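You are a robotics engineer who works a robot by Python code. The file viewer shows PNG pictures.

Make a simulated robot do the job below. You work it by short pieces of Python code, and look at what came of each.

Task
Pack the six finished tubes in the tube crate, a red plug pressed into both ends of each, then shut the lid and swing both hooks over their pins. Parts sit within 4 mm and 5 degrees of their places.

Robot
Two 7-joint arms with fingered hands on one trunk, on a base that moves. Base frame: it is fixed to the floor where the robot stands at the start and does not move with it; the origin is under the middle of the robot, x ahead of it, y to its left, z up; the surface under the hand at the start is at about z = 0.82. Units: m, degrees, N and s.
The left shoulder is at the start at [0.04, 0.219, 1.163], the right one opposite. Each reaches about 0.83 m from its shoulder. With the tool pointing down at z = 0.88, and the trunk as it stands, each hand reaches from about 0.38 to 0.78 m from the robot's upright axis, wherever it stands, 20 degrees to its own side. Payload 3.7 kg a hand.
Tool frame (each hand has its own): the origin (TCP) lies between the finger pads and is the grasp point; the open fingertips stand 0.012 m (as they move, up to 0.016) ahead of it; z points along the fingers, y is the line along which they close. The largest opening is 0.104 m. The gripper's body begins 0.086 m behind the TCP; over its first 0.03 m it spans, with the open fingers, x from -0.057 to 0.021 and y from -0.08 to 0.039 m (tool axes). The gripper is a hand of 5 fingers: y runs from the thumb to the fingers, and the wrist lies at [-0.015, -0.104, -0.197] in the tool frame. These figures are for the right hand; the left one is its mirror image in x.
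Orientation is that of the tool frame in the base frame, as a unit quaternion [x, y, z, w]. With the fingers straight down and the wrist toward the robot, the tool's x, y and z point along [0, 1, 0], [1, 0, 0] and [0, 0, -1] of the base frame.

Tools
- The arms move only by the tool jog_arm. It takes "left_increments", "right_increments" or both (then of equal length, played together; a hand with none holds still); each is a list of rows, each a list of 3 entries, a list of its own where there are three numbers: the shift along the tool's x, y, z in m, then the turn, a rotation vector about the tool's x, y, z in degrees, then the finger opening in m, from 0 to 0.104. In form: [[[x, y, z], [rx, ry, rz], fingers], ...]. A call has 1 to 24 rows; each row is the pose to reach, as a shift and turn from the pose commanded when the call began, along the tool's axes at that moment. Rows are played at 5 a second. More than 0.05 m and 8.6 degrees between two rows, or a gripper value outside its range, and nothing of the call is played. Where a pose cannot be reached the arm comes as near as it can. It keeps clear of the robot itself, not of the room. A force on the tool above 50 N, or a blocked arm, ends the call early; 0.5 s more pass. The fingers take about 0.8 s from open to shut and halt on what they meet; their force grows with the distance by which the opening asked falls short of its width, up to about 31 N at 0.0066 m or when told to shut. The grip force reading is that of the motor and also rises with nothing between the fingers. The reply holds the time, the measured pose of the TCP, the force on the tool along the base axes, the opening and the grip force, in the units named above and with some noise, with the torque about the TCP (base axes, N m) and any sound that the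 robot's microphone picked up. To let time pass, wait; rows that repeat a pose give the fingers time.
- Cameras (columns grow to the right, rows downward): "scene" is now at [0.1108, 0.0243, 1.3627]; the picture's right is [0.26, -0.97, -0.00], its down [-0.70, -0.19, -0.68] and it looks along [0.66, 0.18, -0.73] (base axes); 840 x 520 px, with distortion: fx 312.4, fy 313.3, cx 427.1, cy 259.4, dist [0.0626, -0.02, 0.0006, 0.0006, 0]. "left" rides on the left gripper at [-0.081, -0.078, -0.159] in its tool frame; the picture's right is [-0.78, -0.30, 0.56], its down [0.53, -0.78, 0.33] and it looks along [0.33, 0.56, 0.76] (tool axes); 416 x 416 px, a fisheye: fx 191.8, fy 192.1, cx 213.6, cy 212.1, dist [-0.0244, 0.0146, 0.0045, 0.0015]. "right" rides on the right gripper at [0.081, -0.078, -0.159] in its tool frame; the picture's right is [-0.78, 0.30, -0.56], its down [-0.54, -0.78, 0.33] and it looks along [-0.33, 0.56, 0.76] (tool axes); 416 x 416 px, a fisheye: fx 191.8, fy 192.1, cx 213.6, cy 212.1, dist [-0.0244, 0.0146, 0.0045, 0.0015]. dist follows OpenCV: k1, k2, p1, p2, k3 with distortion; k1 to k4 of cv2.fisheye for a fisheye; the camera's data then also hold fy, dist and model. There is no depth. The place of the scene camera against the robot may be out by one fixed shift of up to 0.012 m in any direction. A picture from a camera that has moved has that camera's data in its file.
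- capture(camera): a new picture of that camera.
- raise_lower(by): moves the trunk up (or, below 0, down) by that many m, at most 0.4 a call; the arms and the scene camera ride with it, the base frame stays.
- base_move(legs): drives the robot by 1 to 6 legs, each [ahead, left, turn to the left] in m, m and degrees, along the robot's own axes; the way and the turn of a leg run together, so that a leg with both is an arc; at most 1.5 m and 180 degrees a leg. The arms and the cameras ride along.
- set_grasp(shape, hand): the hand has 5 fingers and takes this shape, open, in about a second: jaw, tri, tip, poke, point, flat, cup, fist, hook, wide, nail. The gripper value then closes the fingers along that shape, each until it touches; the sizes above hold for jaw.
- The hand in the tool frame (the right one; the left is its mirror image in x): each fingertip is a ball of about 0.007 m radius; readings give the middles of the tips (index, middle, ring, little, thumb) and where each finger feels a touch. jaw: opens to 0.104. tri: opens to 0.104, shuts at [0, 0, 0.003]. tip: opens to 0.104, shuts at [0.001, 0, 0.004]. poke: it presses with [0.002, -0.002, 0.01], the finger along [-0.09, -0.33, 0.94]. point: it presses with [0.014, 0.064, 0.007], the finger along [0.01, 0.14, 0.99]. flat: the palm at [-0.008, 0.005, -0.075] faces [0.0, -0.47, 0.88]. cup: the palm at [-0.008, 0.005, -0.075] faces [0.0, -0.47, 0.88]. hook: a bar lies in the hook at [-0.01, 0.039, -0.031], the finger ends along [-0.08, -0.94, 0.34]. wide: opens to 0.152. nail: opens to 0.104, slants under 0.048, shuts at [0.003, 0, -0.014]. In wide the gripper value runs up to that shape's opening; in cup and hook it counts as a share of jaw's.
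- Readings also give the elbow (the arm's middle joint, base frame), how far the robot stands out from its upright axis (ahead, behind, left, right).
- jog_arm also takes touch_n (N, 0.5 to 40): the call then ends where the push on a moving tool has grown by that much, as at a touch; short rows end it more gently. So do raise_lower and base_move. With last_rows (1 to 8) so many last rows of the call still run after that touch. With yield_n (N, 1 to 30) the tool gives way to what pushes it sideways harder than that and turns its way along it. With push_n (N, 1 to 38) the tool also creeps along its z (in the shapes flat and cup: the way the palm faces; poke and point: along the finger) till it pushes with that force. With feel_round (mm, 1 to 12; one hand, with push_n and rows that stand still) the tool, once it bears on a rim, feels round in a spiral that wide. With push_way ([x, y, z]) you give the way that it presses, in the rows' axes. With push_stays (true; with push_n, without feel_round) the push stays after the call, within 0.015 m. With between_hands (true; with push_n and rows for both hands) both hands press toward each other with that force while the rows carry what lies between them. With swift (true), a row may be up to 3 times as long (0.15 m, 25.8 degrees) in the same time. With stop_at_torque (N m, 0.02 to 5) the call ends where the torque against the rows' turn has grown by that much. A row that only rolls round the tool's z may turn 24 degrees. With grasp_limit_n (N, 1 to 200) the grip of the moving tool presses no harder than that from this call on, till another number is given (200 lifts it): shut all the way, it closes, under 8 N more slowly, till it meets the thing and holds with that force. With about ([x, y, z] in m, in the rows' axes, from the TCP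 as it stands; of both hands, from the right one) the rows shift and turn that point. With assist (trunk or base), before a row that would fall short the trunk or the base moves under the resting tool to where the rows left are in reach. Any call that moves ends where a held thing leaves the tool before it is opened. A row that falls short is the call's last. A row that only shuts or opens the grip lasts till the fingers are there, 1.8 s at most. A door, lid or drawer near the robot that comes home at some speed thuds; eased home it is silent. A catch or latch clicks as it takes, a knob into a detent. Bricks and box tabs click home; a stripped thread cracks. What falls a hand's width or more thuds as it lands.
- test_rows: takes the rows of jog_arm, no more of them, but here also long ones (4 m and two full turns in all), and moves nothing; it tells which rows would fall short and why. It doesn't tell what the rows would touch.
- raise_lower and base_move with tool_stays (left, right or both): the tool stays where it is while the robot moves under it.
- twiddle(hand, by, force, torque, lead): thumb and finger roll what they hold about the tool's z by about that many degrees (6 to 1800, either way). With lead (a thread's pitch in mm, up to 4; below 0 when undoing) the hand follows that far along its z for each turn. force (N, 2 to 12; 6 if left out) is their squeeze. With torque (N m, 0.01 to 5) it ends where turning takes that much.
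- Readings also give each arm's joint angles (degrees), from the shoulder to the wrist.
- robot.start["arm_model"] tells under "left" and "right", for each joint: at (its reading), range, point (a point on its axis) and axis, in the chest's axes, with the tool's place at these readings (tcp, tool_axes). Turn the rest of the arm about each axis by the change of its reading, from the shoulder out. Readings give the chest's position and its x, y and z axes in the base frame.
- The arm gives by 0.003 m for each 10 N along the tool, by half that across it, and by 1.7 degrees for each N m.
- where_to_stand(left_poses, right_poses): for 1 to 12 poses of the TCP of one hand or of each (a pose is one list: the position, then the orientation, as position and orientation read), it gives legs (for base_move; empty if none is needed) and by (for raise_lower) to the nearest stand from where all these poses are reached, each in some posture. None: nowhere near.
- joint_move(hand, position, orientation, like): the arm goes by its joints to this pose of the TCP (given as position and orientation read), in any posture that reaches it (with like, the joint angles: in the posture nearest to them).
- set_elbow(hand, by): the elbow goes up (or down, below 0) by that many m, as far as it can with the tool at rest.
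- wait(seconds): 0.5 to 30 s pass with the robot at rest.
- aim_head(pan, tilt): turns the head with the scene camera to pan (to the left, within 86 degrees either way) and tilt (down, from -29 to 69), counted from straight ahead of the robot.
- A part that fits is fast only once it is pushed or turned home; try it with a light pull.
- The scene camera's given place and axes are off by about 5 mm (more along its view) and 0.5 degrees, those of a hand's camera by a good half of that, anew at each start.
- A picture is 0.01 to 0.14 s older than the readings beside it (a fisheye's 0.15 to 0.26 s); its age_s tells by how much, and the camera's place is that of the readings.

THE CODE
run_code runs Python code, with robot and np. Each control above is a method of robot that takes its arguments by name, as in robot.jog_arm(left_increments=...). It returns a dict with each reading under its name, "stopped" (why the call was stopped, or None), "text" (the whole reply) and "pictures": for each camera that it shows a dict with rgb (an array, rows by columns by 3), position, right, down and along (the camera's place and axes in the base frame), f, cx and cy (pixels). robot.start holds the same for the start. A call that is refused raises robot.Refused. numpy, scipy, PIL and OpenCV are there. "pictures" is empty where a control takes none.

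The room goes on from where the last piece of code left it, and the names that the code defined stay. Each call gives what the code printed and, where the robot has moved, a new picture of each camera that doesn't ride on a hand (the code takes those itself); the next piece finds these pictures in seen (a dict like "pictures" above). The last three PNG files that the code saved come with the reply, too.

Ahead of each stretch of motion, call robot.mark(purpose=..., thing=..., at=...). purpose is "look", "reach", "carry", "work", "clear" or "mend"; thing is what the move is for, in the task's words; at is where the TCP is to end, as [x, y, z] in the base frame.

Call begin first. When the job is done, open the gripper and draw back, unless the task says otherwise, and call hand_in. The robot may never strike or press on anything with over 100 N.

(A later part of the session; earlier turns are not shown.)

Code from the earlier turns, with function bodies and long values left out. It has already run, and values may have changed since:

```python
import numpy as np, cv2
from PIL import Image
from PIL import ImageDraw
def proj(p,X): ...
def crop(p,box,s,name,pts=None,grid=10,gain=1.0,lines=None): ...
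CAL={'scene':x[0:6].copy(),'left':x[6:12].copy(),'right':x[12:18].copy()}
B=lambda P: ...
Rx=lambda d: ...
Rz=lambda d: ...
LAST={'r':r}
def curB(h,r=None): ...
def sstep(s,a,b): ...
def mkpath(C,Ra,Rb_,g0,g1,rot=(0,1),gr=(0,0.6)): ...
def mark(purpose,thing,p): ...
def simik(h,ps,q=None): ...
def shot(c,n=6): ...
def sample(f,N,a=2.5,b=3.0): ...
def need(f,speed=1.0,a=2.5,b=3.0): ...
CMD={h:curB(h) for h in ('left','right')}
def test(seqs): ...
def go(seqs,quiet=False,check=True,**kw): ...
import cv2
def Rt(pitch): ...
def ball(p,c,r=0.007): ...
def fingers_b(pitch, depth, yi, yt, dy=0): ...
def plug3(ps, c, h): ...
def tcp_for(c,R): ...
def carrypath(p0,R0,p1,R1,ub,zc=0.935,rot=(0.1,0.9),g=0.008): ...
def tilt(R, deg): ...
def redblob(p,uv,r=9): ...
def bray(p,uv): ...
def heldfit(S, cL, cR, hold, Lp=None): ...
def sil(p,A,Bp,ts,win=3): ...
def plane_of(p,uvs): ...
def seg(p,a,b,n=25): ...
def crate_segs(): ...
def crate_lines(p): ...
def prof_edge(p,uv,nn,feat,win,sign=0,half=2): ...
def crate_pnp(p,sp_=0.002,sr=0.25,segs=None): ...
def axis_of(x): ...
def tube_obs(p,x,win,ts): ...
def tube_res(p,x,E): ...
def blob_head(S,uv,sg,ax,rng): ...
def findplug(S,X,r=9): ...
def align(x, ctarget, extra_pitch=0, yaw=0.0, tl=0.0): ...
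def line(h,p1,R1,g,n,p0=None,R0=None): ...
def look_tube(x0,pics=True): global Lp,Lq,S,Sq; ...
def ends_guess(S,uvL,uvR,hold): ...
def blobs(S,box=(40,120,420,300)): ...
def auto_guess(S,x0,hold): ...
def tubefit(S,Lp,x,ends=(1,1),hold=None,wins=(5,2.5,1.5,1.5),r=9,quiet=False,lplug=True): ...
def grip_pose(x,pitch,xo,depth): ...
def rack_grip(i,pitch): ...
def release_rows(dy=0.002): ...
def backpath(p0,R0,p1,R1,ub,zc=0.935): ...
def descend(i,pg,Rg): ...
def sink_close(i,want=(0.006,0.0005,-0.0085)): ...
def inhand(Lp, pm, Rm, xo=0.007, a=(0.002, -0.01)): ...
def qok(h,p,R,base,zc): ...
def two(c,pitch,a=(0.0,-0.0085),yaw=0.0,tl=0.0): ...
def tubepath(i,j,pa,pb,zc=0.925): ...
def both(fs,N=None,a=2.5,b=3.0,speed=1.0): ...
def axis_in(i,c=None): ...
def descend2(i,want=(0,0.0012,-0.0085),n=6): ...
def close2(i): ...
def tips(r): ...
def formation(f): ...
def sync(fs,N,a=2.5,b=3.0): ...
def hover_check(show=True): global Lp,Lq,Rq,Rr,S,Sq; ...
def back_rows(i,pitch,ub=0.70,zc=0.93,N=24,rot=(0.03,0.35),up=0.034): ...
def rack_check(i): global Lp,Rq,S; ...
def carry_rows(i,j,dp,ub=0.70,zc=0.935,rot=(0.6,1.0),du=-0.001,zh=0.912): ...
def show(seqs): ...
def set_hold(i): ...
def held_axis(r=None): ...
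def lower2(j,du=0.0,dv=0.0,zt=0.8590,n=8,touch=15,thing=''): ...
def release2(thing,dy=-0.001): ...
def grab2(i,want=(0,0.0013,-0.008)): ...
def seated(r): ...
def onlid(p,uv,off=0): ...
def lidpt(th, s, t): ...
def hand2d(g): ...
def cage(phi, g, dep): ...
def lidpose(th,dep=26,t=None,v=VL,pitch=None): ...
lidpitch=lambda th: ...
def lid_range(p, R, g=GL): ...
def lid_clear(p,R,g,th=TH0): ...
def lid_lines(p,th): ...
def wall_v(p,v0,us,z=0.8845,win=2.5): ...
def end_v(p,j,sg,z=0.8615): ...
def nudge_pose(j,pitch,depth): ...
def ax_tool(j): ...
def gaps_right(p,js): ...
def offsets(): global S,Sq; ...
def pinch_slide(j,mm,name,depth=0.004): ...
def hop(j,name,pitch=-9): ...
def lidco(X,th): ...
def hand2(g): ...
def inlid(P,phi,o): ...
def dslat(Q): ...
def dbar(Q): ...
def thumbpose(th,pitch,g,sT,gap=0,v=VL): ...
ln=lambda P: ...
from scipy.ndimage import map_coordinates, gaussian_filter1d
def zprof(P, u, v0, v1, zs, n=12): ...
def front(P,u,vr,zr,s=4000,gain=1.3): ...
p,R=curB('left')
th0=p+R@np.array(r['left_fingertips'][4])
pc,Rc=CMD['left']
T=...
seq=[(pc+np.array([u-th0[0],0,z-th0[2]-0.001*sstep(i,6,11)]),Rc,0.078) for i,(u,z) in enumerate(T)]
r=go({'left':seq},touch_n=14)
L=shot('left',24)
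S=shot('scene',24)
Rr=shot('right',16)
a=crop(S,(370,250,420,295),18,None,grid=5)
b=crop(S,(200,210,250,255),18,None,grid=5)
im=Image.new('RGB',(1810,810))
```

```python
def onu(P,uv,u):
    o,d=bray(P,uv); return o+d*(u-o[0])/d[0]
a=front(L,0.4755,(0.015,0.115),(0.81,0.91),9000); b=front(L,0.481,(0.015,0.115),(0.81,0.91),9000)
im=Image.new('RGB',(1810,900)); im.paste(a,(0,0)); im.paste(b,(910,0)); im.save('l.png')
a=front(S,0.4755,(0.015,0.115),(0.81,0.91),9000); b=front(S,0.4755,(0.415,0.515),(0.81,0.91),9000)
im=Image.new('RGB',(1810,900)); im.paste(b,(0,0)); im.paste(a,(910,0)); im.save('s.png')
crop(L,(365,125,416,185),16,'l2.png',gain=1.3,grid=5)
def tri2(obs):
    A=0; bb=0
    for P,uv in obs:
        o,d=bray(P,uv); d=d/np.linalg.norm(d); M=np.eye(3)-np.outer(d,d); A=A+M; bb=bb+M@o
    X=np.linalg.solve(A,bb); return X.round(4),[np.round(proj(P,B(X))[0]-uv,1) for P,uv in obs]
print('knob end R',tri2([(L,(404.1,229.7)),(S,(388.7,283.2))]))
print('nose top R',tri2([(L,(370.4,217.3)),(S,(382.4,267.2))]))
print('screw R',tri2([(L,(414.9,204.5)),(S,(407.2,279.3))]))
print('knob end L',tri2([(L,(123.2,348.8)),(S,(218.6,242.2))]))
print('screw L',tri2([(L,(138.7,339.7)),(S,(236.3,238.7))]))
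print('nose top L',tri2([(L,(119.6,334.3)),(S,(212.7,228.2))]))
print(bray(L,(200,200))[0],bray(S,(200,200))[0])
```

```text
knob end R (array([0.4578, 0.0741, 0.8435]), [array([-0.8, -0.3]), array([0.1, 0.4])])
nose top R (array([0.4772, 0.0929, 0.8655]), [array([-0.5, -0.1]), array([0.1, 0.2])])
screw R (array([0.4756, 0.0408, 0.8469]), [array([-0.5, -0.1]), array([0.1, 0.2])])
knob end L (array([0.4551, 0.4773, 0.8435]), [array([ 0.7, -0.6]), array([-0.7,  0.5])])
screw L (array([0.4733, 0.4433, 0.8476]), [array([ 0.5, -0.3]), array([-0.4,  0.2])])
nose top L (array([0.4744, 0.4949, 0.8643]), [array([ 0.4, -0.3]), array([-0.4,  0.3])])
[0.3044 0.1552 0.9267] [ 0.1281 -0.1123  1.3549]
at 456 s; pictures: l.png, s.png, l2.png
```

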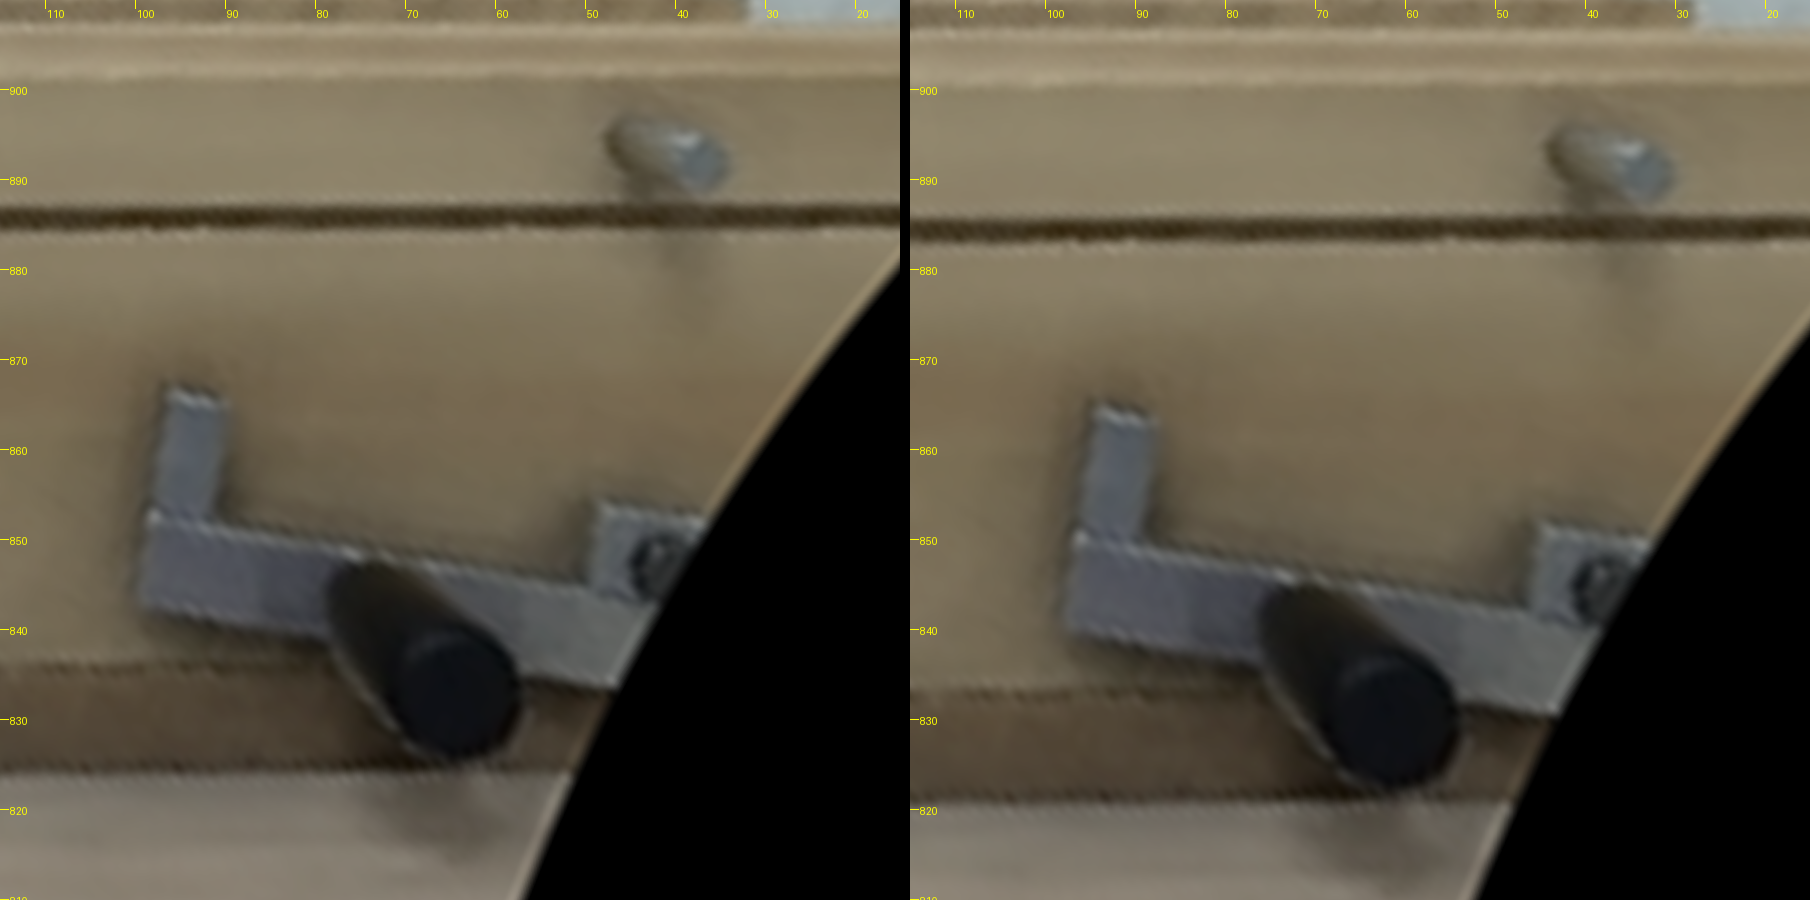

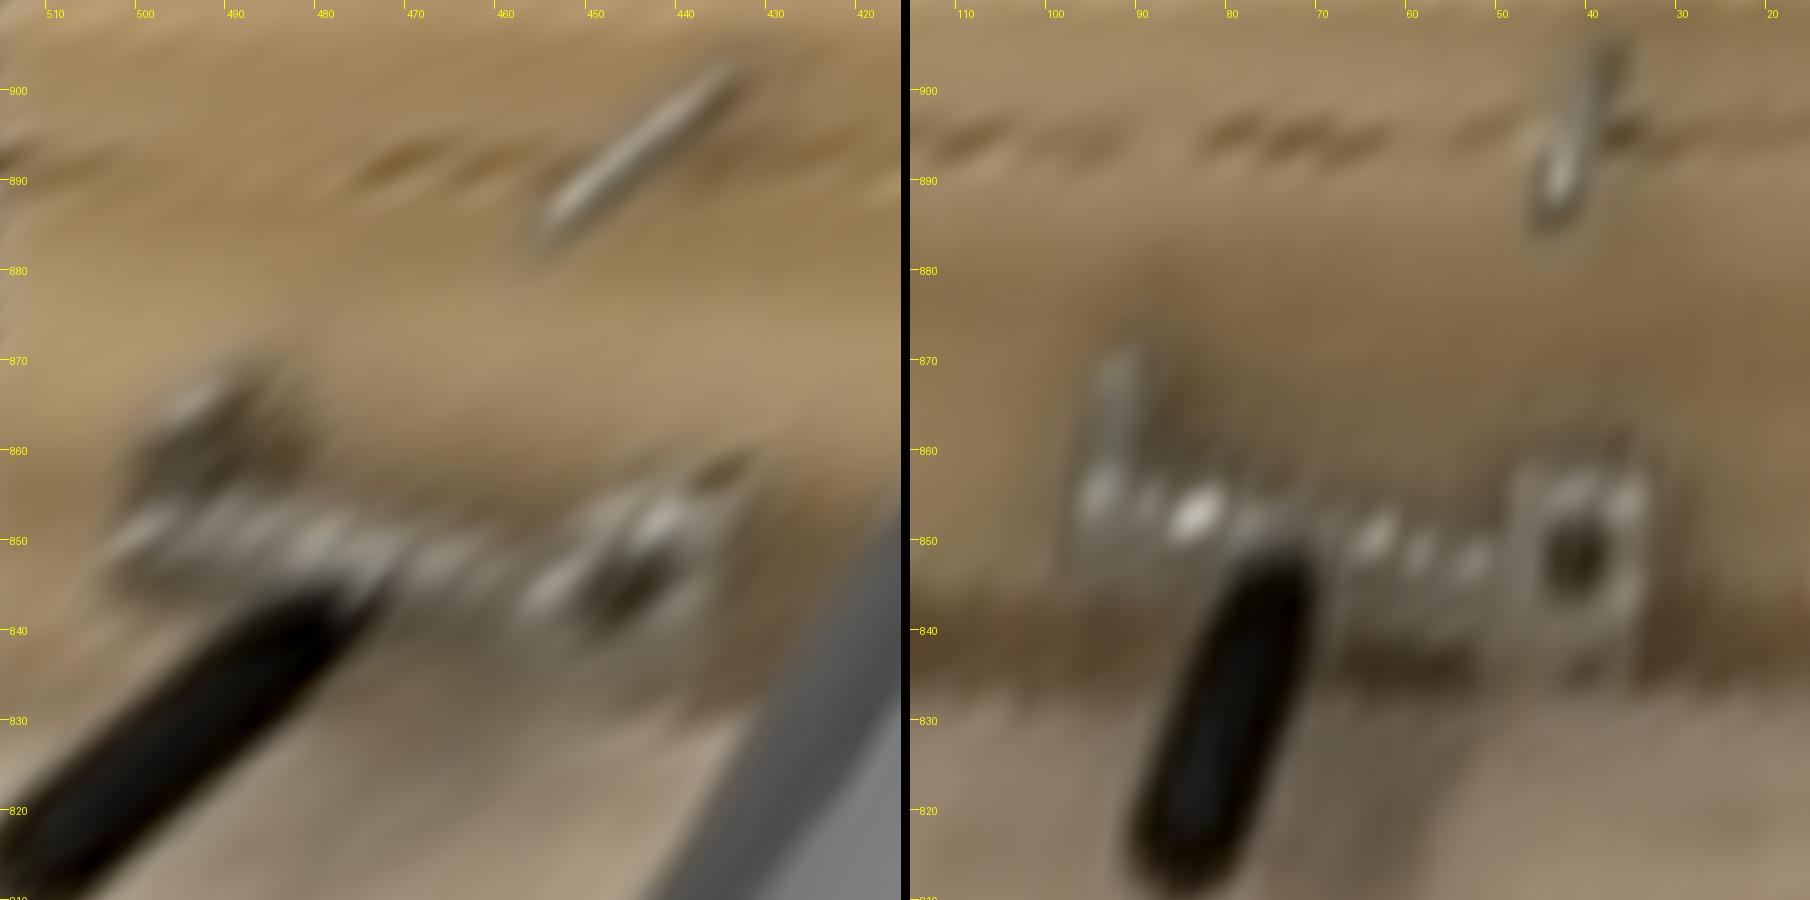

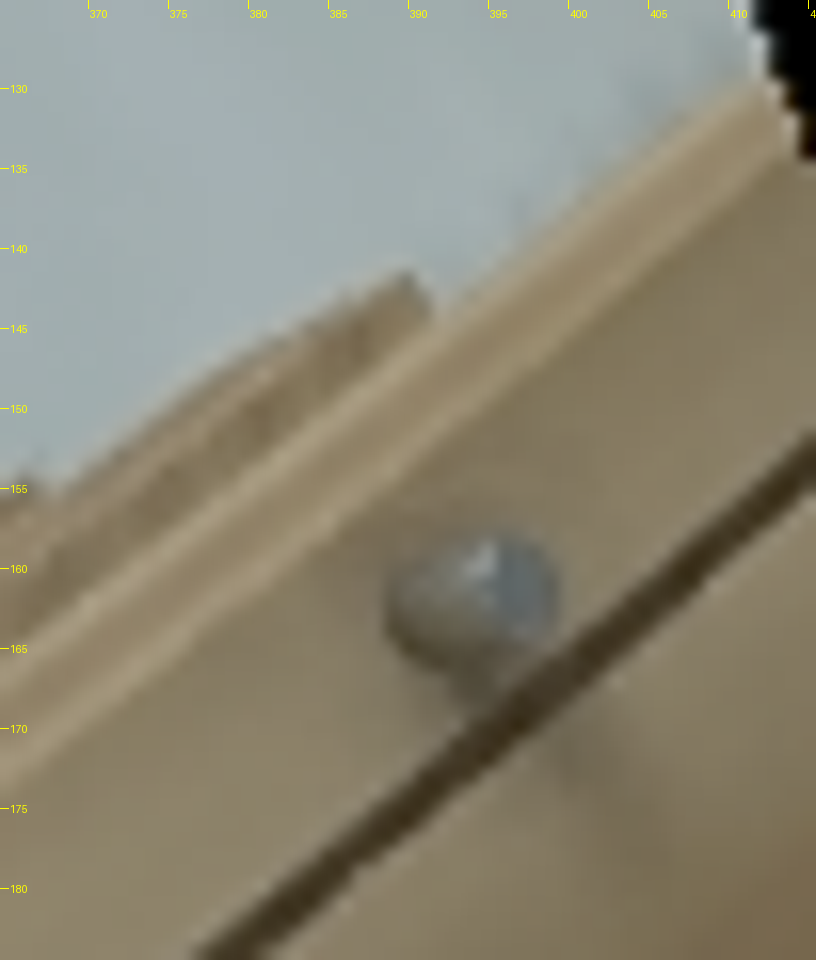

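```python
TT=np.array([-0.0006,-0.0467,0.0037])   # thumb tip, tool frame, opening 0.078
PIV={'R':np.array([0.0413,0.8475]),'L':np.array([0.4440,0.8475])}
def knob(k,a): # a: hook's turn from its open place, degrees
    t=np.radians(-8.7+a); return PIV[k]+0.0318*np.array([np.cos(t),np.sin(t)])
def thumb_at(k,a,d=0.0137,b=None):
    b=np.radians(40+34*a/81 if b is None else b); return knob(k,a)+d*np.array([np.sin(b),-np.cos(b)])
def tcp_for(X,R): return np.array(X)-R@TT
print(robot.start['arm_model']['left'] and [j['range'] for j in robot.start['arm_model']['left']['joints']] if 'joints' in robot.start['arm_model']['left'] else robot.start['arm_model']['left'].keys())
for k in 'RL':
  for pitch,yaw in ((-70,0),(-70,-12),(-66,0),(-66,-12)):
    R=Rz(yaw)@Rt(pitch); t=thumb_at(k,0); p=tcp_for((0.463,t[0],t[1]),R)
    sq=line('left',p,R,0.078,12)
    print(k,pitch,yaw,p.round(3),test({'left':sq})[:200],simik('left',sq)[-1].round(2))
for uv,z in (((152,243),0.86),((152,236),0.895),((290,117),0.895)):
    o,d=bray(S,uv); print(o+d*(z-o[2])/d[2])
```

```text
dict_keys(['at', 'range', 'point', 'axis', 'slides', 'tcp', 'tool_axes'])
R -70 0 [0.475 0.082 0.877] every row is in reach [  5.2   50.85 -57.05 113.42 -87.08 -65.8  118.65   0.     0.1    0.32   0.95]
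R -70 -12 [0.475 0.08  0.877] every row is in reach [  8.79  58.11 -60.51 111.58 -93.43 -59.13 133.61   0.     0.1    0.34   0.98]
R -66 0 [0.479 0.082 0.876] every row is in reach [  5.43  51.86 -56.05 116.11 -81.07 -63.41 114.75   0.     0.1    0.32   0.95]
R -66 -12 [0.478 0.079 0.876] every row is in reach [  8.34  59.16 -58.61 114.25 -87.92 -55.17 129.73   0.     0.1    0.35   0.99]
L -70 0 [0.475 0.485 0.877] left hand would fall short: row 7, 8, 9, 10, 11, 12 (row 7: joint 7 at its end (1 is at the shoulder); short by 0.019 m and 1.0 degrees; another posture of the arm reaches the last pose; with assist t [-13.29  80.49 -36.54  79.86 -86.02 -64.69 169.    15.77   0.07   0.4    1.1 ]
L -70 -12 [0.475 0.482 0.877] left hand would fall short: row 6, 7, 8, 9, 10, 11, 12 (row 6: joint 7 at its end (1 is at the shoulder); short by 0.026 m and 2.0 degrees; another posture of the arm reaches the last pose; with assis [ -0.82  82.44 -51.83  80.6  -89.87 -66.11 169.    36.11   0.08   0.4    1.1 ]
L -66 0 [0.479 0.485 0.876] left hand would fall short: row 7, 8, 9, 10, 11, 12 (row 7: joint 7 at its end (1 is at the shoulder); short by 0.018 m and 1.0 degrees; another posture of the arm reaches the last pose; with assist t [-31.86  77.74 -11.64  80.49 -90.89 -55.53 169.    17.54   0.04   0.39   1.09]
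L -66 -12 [0.478 0.482 0.876] left hand would fall short: row 6, 7, 8, 9, 10, 11, 12 (row 6: joint 7 at its end (1 is at the shoulder); short by 0.025 m and 2.0 degrees; another posture of the arm reaches the last pose; with assis [ -6.46  83.87 -44.96  82.26 -89.36 -61.14 169.    33.59   0.07   0.4    1.11]
[0.405 0.588 0.86 ]
[0.4008 0.5543 0.895 ]
[0.9246 0.5749 0.895 ]
at 456 s; pictures: scene
```

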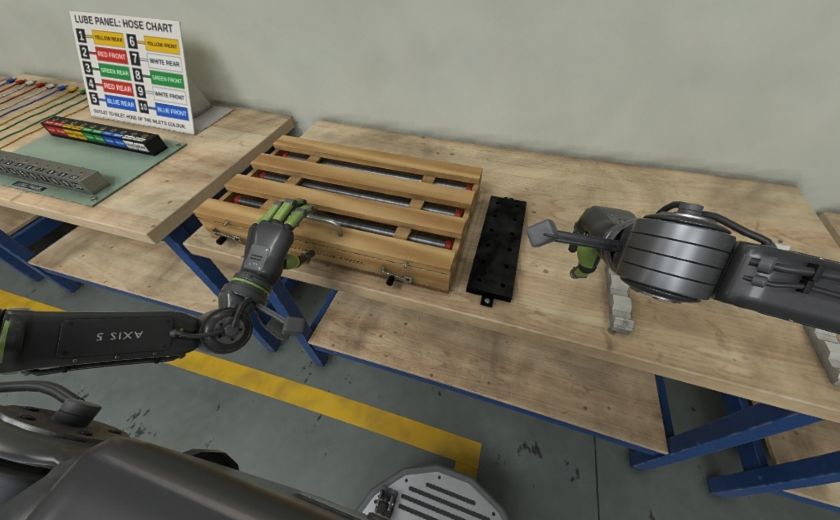

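```python
def vz(obs):
    A=[];b=[]
    for P,uv in obs:
        o,d=bray(P,uv); n=np.array([-d[2],d[1]]); n/=np.linalg.norm(n); A.append(n); b.append(n@o[1:])
    return np.linalg.lstsq(np.array(A),np.array(b),rcond=None)[0].round(4)
crop(S,(130,190,210,260),12,'s.png',grid=5); crop(L,(80,325,130,385),14,'l.png',grid=5,gain=1.2)
print(np.array(robot.start['arm_model']['left']['range']))
R0=Rt(-68); t=thumb_at('R',81); pe=tcp_for((0.445,t[0]+0.01,t[1]),R0)
s1=line('left',pe,R0,0.078,10); q1=simik('left',s1)[-1][:7]; print(q1.round(0))
for pitch,yaw,roll in ((-68,0,0),(-68,15,0),(-68,25,0),(-68,10,-10),(-68,10,10),(-68,0,-20)):
    R=Rz(yaw)@Rx(roll)@Rt(pitch); t=thumb_at('L',0); p=tcp_for((0.463,t[0],t[1]),R)
    sq=line('left',p,R,0.078,13,p0=pe,R0=R0)
    print(pitch,yaw,roll,p.round(3),test({'left':s1+sq})[:110],simik('left',sq,q1)[-1].round(2))
```

```text
[[ -66.  170.]
 [ -23.  147.]
 [-147.  147.]
 [   2.  144.]
 [-164.  164.]
 [-115.  115.]
 [-172.  172.]]
[  5.  55. -57. 125. -80. -67. 109.]
-68 0 0 [0.477 0.485 0.877] left hand would fall short: row 19, 20, 21, 22, 23 (row 19: joint 7 at its end (1 is at the shoulder); short b [-28.64  76.83 -14.94  79.93 -91.68 -57.56 169.    15.65   0.05   0.39   1.08]
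-68 15 0 [0.476 0.489 0.877] left hand would fall short: row 22, 23 (row 22: joint 7 at its end (1 is at the shoulder); short by 0.016 m an [-19.91  71.56 -18.91  78.02 -90.05 -56.35 169.     4.88   0.05   0.38   1.06]
-68 25 0 [0.475 0.491 0.877] every row is in reach [ -8.24  75.18 -36.86  80.35 -74.71 -65.06 161.31   0.     0.07   0.39   1.07]
-68 10 -10 [0.475 0.495 0.876] left hand would fall short: row 20, 21, 22, 23 (row 20: joint 7 at its end (1 is at the shoulder); short by 0. [-35.57  64.53   6.19  81.1  -91.93 -45.18 169.    39.17   0.     0.37   1.04]
-68 10 10 [0.478 0.48  0.876] left hand would fall short: row 23 (row 23: joint 7 at its end (1 is at the shoulder); short by 0.005 m and 0. [ -1.13  78.73 -48.55  74.63 -90.   -65.01 169.     4.19   0.08   0.39   1.08]
-68 0 -20 [0.477 0.5   0.874] left hand would fall short: row 18, 19, 20, 21, 22, 23 (row 18: joint 7 at its end (1 is at the shoulder); sho [-35.87  69.91   3.33  87.31 -75.7  -40.71 169.    14.15   0.02   0.38   1.06]
at 456 s; pictures: scene, s.png, l.png
```

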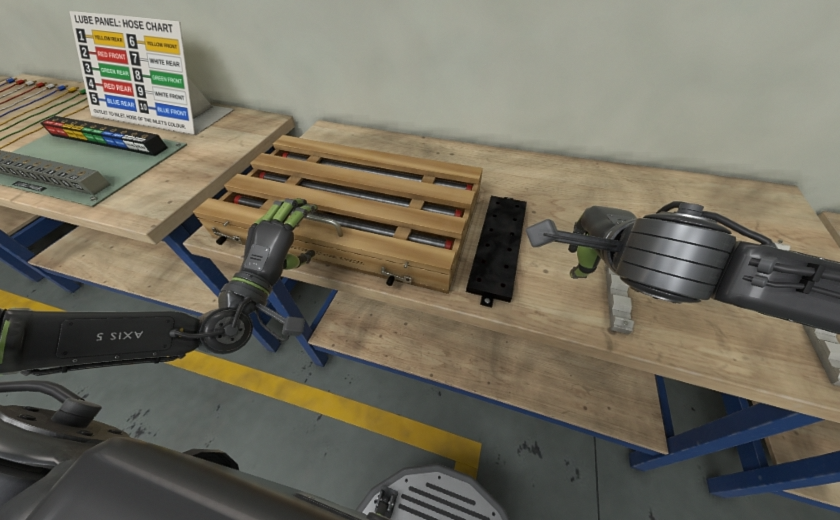

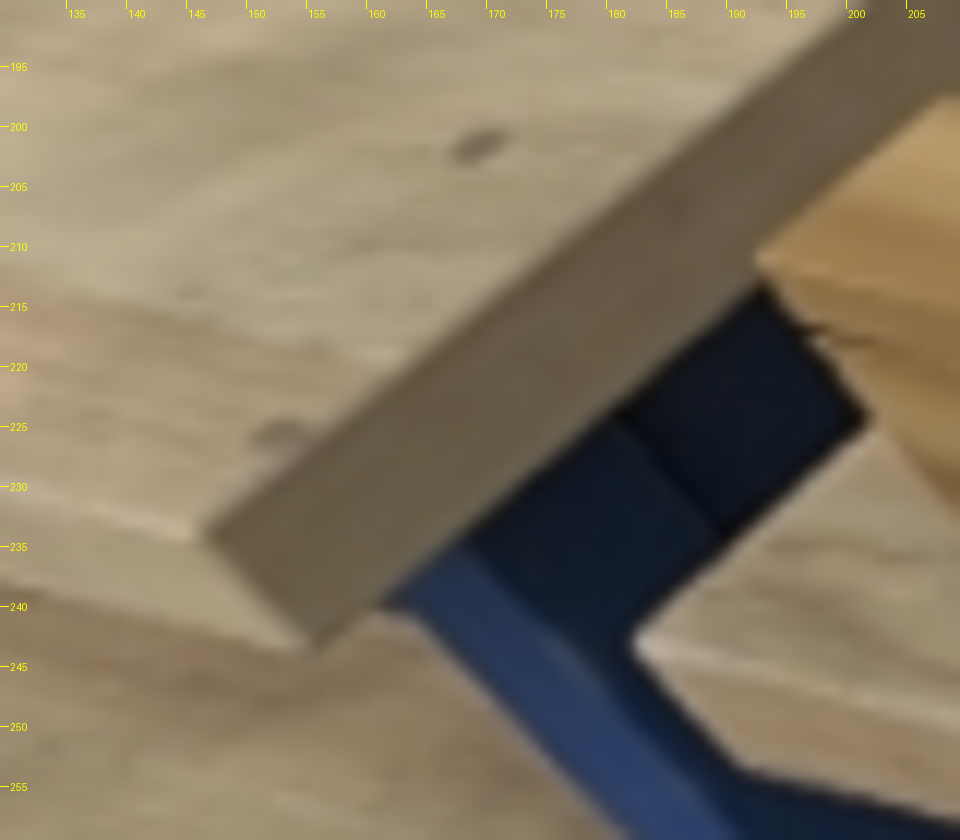

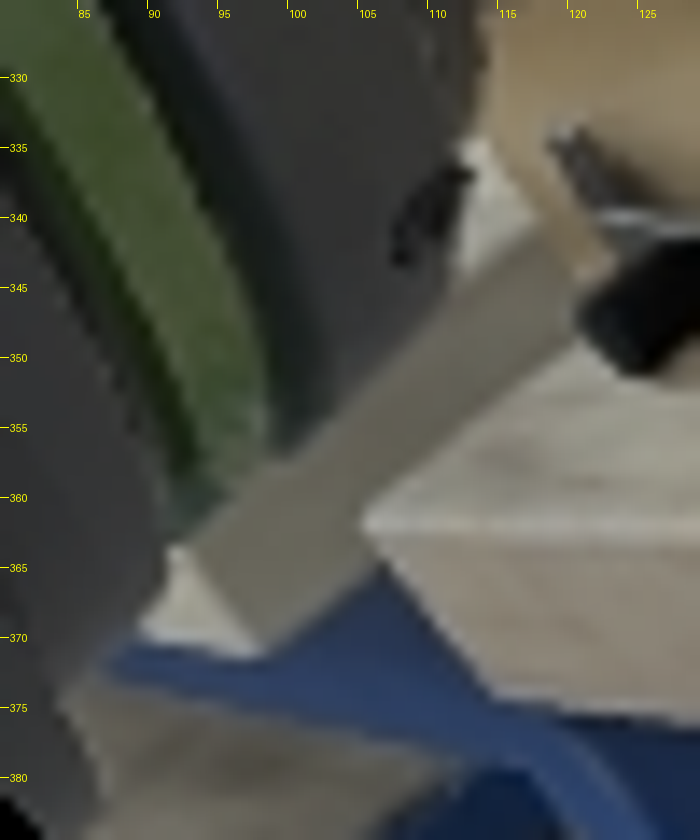

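```python
print(tri2([(S,(146,234.3)),(L,(92.3,363.3))]),tri2([(S,(155.7,243.8)),(L,(98.3,371.5))]),tri2([(S,(182,243)),(L,(105.3,361.8))]))
RH=Rz(-5)@Rt(-69)
def handpts(p,R):
    tp=np.array(LAST['r']['left_fingertips']); P=[np.r_[t,0.007] for t in tp]
    P+=[np.r_[t+[0,0.007,-0.016],0.0085] for t in tp[:4]]+[np.r_[t+[0,0.012,-0.04],0.0095] for t in tp[:4]]
    P+=[np.r_[tp[4]+[0,-0.003,-0.02],0.0095],np.r_[tp[4]+[0,0,-0.05],0.018],[0.018,-0.04,-0.1,0.042],[-0.081,-0.078,-0.159,0.02]]
    P=np.array(P); return p+P[:,:3]@R.T,P[:,3]
def boxd(X,lo,hi): return np.linalg.norm(np.maximum(np.maximum(np.array(lo)-X,X-np.array(hi)),0),axis=1)
def clear(p,R):
    X,r=handpts(p,R)
    return np.round(1000*np.array([(boxd(X,lo,hi)-r).min() for lo,hi in (((0.481,-0.041,0.82),(0.82,0.528,0.9)),((0.499,0.185,0.9),(0.513,0.302,0.94)),((0.446,-1,0.78),(1,0.54,0.821)),((0.42,0.59,0.81),(1,1,0.875)))]),1)
p0,R0=CMD['left']; t=thumb_at('R',0,d=0.0175,b=56); p1=tcp_for((0.444,t[0],t[1]),RH); print(t)
f=mkpath([p0,p0+[-0.035,-0.02,-0.004],p1+[-0.025,0.02,0.004],p1],R0,RH,0.078,0.078)
seq=sample(f,max(need(f,0.6),9))
for p,R,g in seq: print(p.round(4),clear(p,R))
print(test({'left':seq}),simik('left',seq)[-1].round(2))
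```

```text
(array([0.4517, 0.701 , 0.8059]), [array([-0.7,  0.7]), array([ 0.5, -0.6])]) (array([0.4466, 0.6857, 0.7832]), [array([-0.5,  0.5]), array([ 0.3, -0.4])]) (array([0.4463, 0.5832, 0.818 ]), [array([-0.4,  0.4]), array([ 0.3, -0.4])])
[0.0872 0.8329]
[0.4763 0.2353 0.9205] [ 16.2  12.4  49.5 303.2]
[0.4652 0.2204 0.9165] [ 26.8  11.   45.2 317.7]
[0.4547 0.1953 0.9092] [ 36.4  14.8  38.4 341.4]
[0.4484 0.1691 0.9014] [ 35.5  20.6  32.  365.8]
[0.4452 0.1423 0.8934] [ 29.3  30.7  25.5 390.5]
[0.4459 0.1155 0.8856] [ 22.5  47.   17.7 414.8]
[0.4509 0.0956 0.88  ] [ 16.   56.6   9.7 432.2]
[0.4564 0.0875 0.878 ] [ 12.8  59.9   5.4 438.7]
[0.4573 0.0867 0.8778] [ 12.6  60.1   5.1 439.2]
every row is in reach [  5.22  57.14 -60.27 115.9  -88.63 -65.34 124.17   0.     0.09   0.34   0.98]
at 456 s; pictures: scene
```

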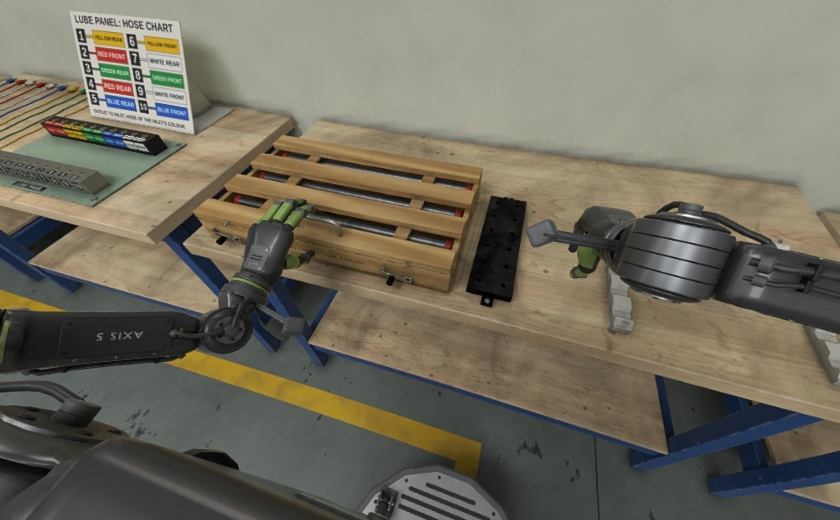

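```python
p1=tcp_for((0.441,0.0885,0.8365),RH)
f=mkpath([p0,p0+[-0.035,-0.02,-0.004],p1+[-0.022,0.02,0.004],p1],R0,RH,0.078,0.078)
seq=sample(f,9)
mark('reach','right hook',p1)
r=go({'left':seq})
def thumb(h='left'):
    p,R=curB(h); return p+R@np.array(LAST['r'][h+'_fingertips'][4])
print('thumb',thumb(),'cmd',CMD['left'][0])
L=shot('left',16); S=shot('scene',12)
crop(L,(170,200,330,340),9,'l.png',gain=1.3,pts=proj(L,B(thumb())))
front(L,0.4755,(-0.05,0.14),(0.80,0.91),8000).save('l2.png')
```

```text
L p[0.4539 0.0876 0.8808] F[-0.4 -0.9  0.1] T[-0.01 -0.01  0.02] gap 0.0767 gf 0.0 elbow[0.1  0.34 0.99] q[  8  59 -65 117 -88 -69 124]
  t 458.7 chest z 1.1633 stopped: None ["left joints allow a turn about the tool's z of: [90.0, -190.0]"]
thumb [0.4406 0.0882 0.8359] cmd [0.4543 0.088  0.8814]
at 459 s; pictures: scene, l.png, l2.png
```

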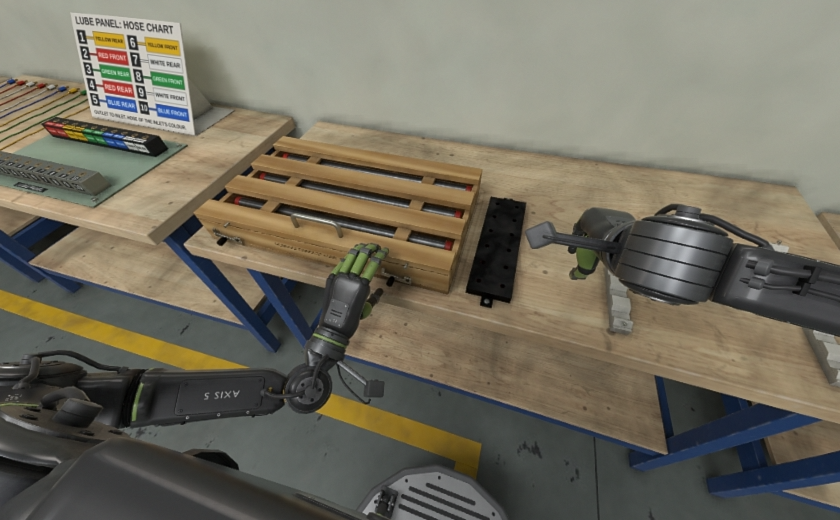

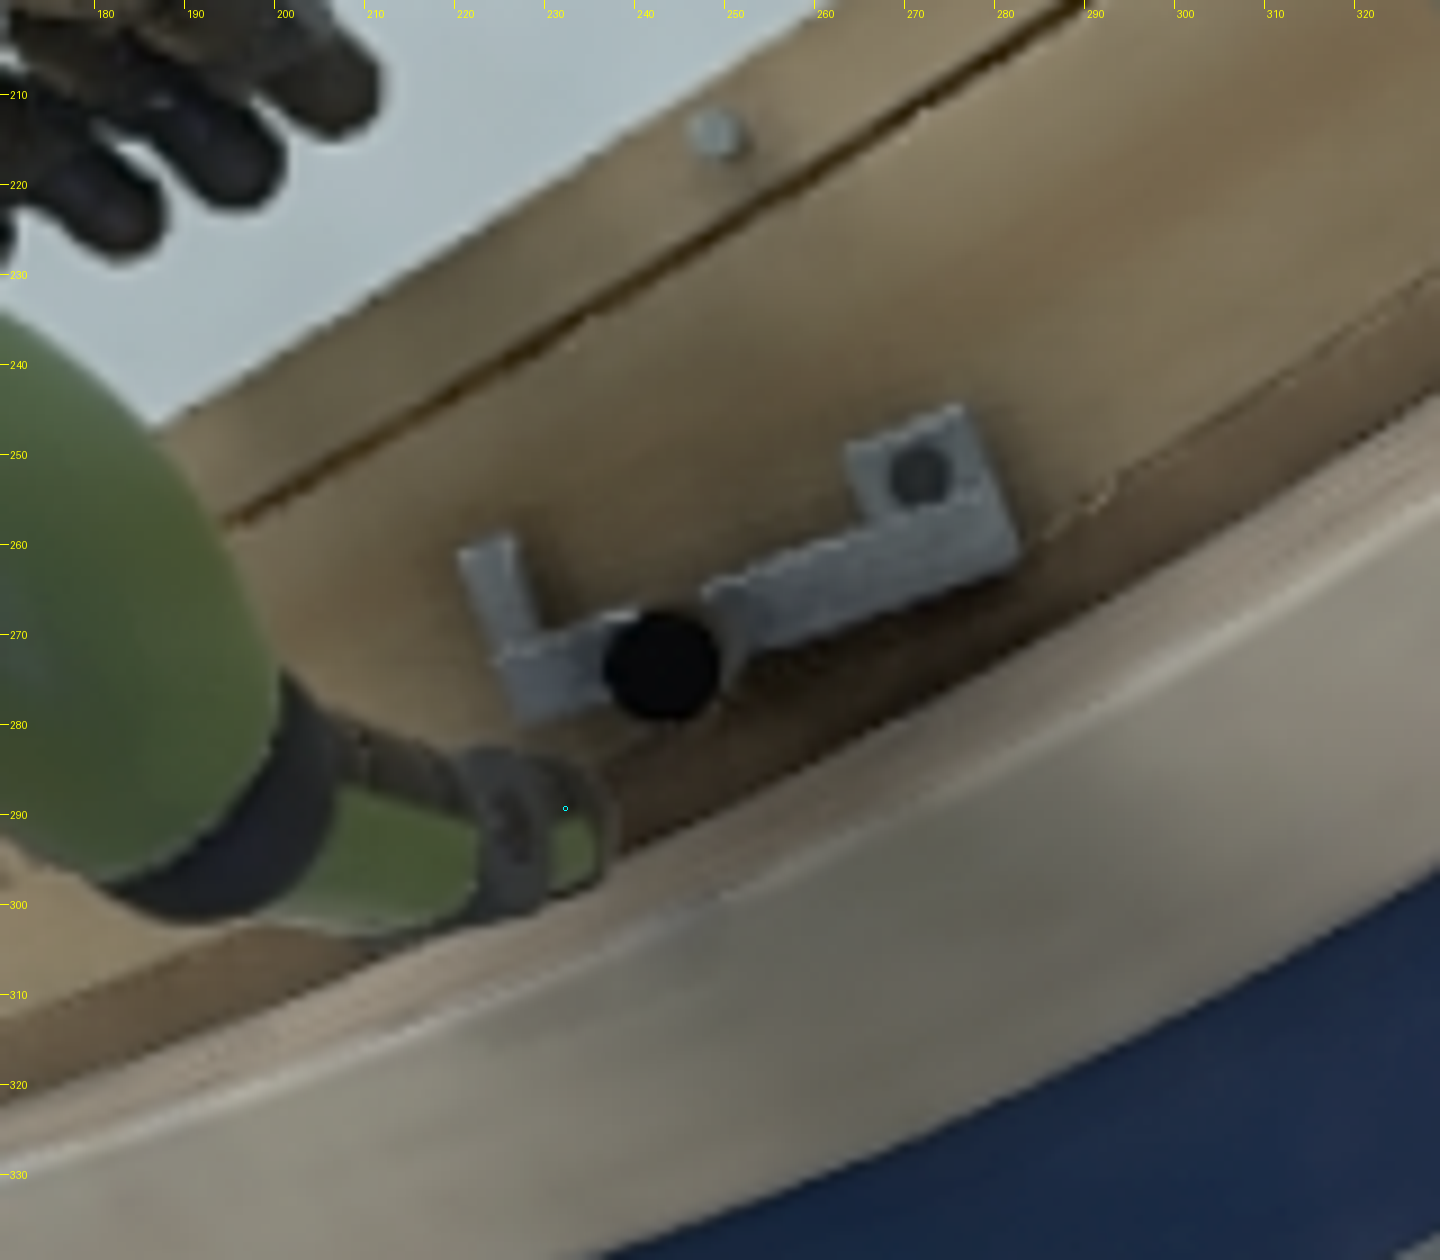

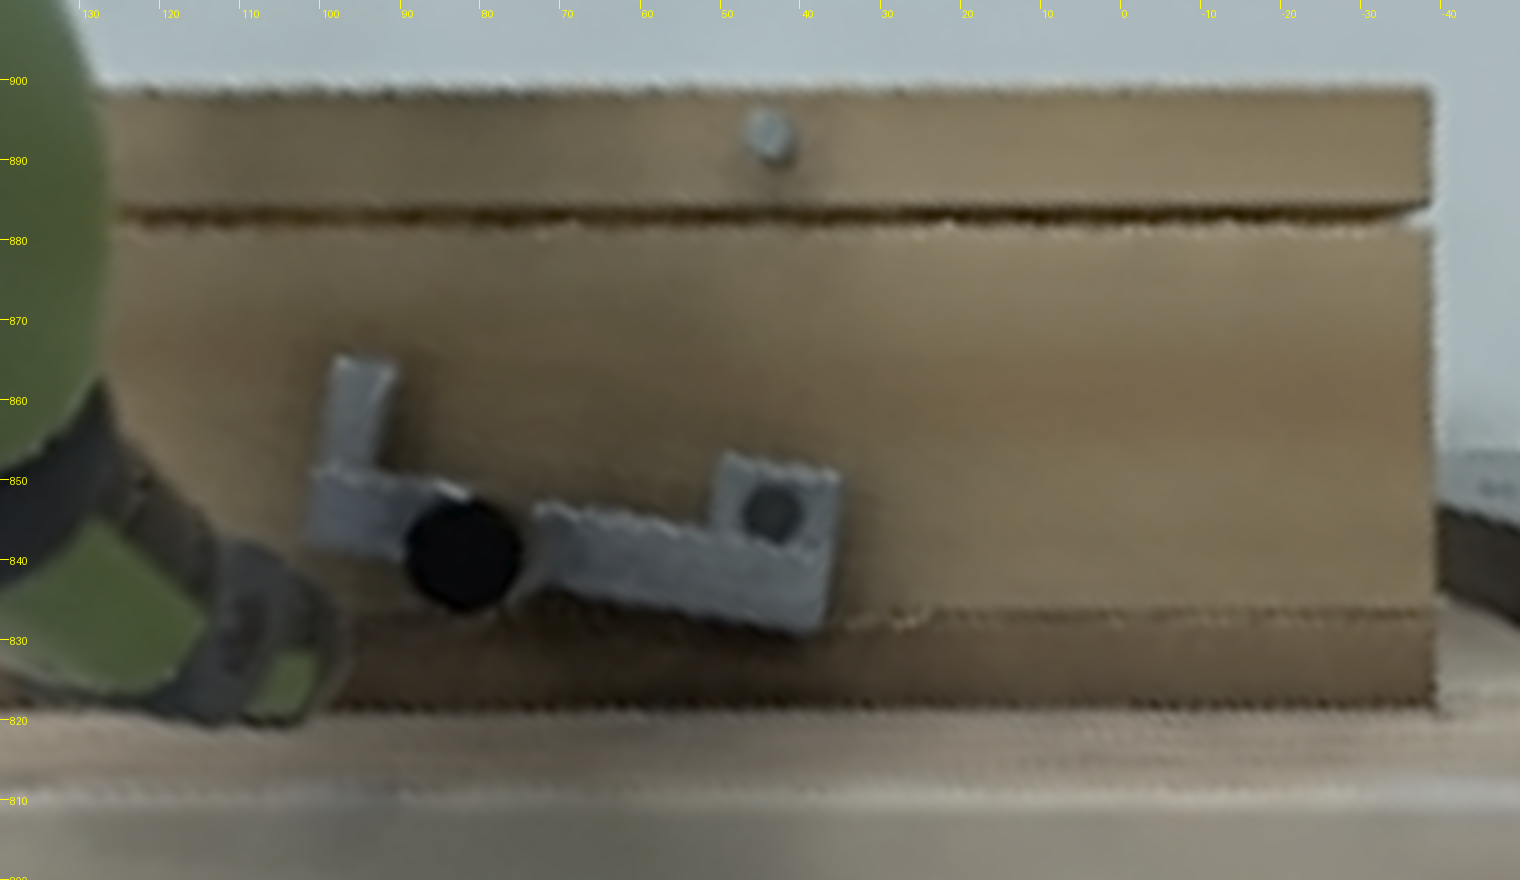

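```python
print(bray(L,(200,200))[0])
def knob2(piv,a):
    t=np.radians(-6.8+a); return np.array(piv)+0.0313*np.array([np.cos(t),np.sin(t)])
def th2(piv,a,d=0.0133,b=None):
    b=np.radians(41+33*a/81 if b is None else b); return knob2(piv,a)+d*np.array([np.sin(b),-np.cos(b)])
OFFT=np.array([0,0.0015,-0.0007])   # thumb tip as the camera sees it, less its reading
def swingseq(piv,uk=0.463,angs=(5,13,22,31,40,49,58,66,72,77,81,84)):
    pc,Rc=CMD['left']; t0=thumb()+OFFT; k=knob2(piv,0)
    e=np.r_[uk-0.003,k+[0.0112,-0.0106]]
    X=[t0+(e-t0)*np.array([s,s,min(1,1.5*s)]) for s in (0.2,0.47,0.76,1)]+[np.r_[uk-0.0005,th2(piv,0)]]+[np.r_[uk,th2(piv,a)] for a in angs]
    return [(pc+x-t0,Rc,0.078) for x in X],np.array(X)
seq,X=swingseq((0.0433,0.8458)); print((X*1000).round(1))
mark('work','right hook',seq[-1][0])
r=go({'left':seq},touch_n=10)
print('thumb',thumb()+OFFT,r['left_fingertips'][4])
L=shot('left',12); S=shot('scene',8)
crop(L,(170,200,330,340),9,'l.png',gain=1.3)
front(L,0.4755,(-0.05,0.14),(0.80,0.91),8000).save('l2.png')
```

```text
[0.2726 0.0208 0.8638]
[[444.5  88.8 834.1]
 [449.7  87.7 832.6]
 [455.3  86.6 831.5]
 [460.   85.6 831.5]
 [462.5  83.1 832.1]
 [463.   83.7 835.1]
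 [463.   84.  840. ]
 [463.   83.7 845.5]
 [463.   82.6 850.7]
 [463.   80.7 855.8]
 [463.   78.1 860.4]
 [463.   74.9 864.5]
 [463.   71.6 867.7]
 [463.   69.  869.7]
 [463.   66.6 871.2]
 [463.   64.6 872.3]
 [463.   63.1 872.9]]
  L p[0.4772 0.0622 0.918 ] F[ 1.2  1.6 -0.2] T[ 0.11  0.02 -0.05] gap 0.0778 gf 0.0 elbow[0.12 0.34 0.98] q[ 12  56 -62 122 -80 -64 114]
  t 462.6 chest z 1.1633 stopped: None ['left_touch: [-, -, -, -, [-0.0055, -0.0464, -0.0018]]', "left joints allow a turn about the tool's z of: [80.0, -170.0]"]
thumb [0.4632 0.0664 0.8714] [0.0014, -0.0479, 0.0032]
at 463 s; pictures: scene, l.png, l2.png
```

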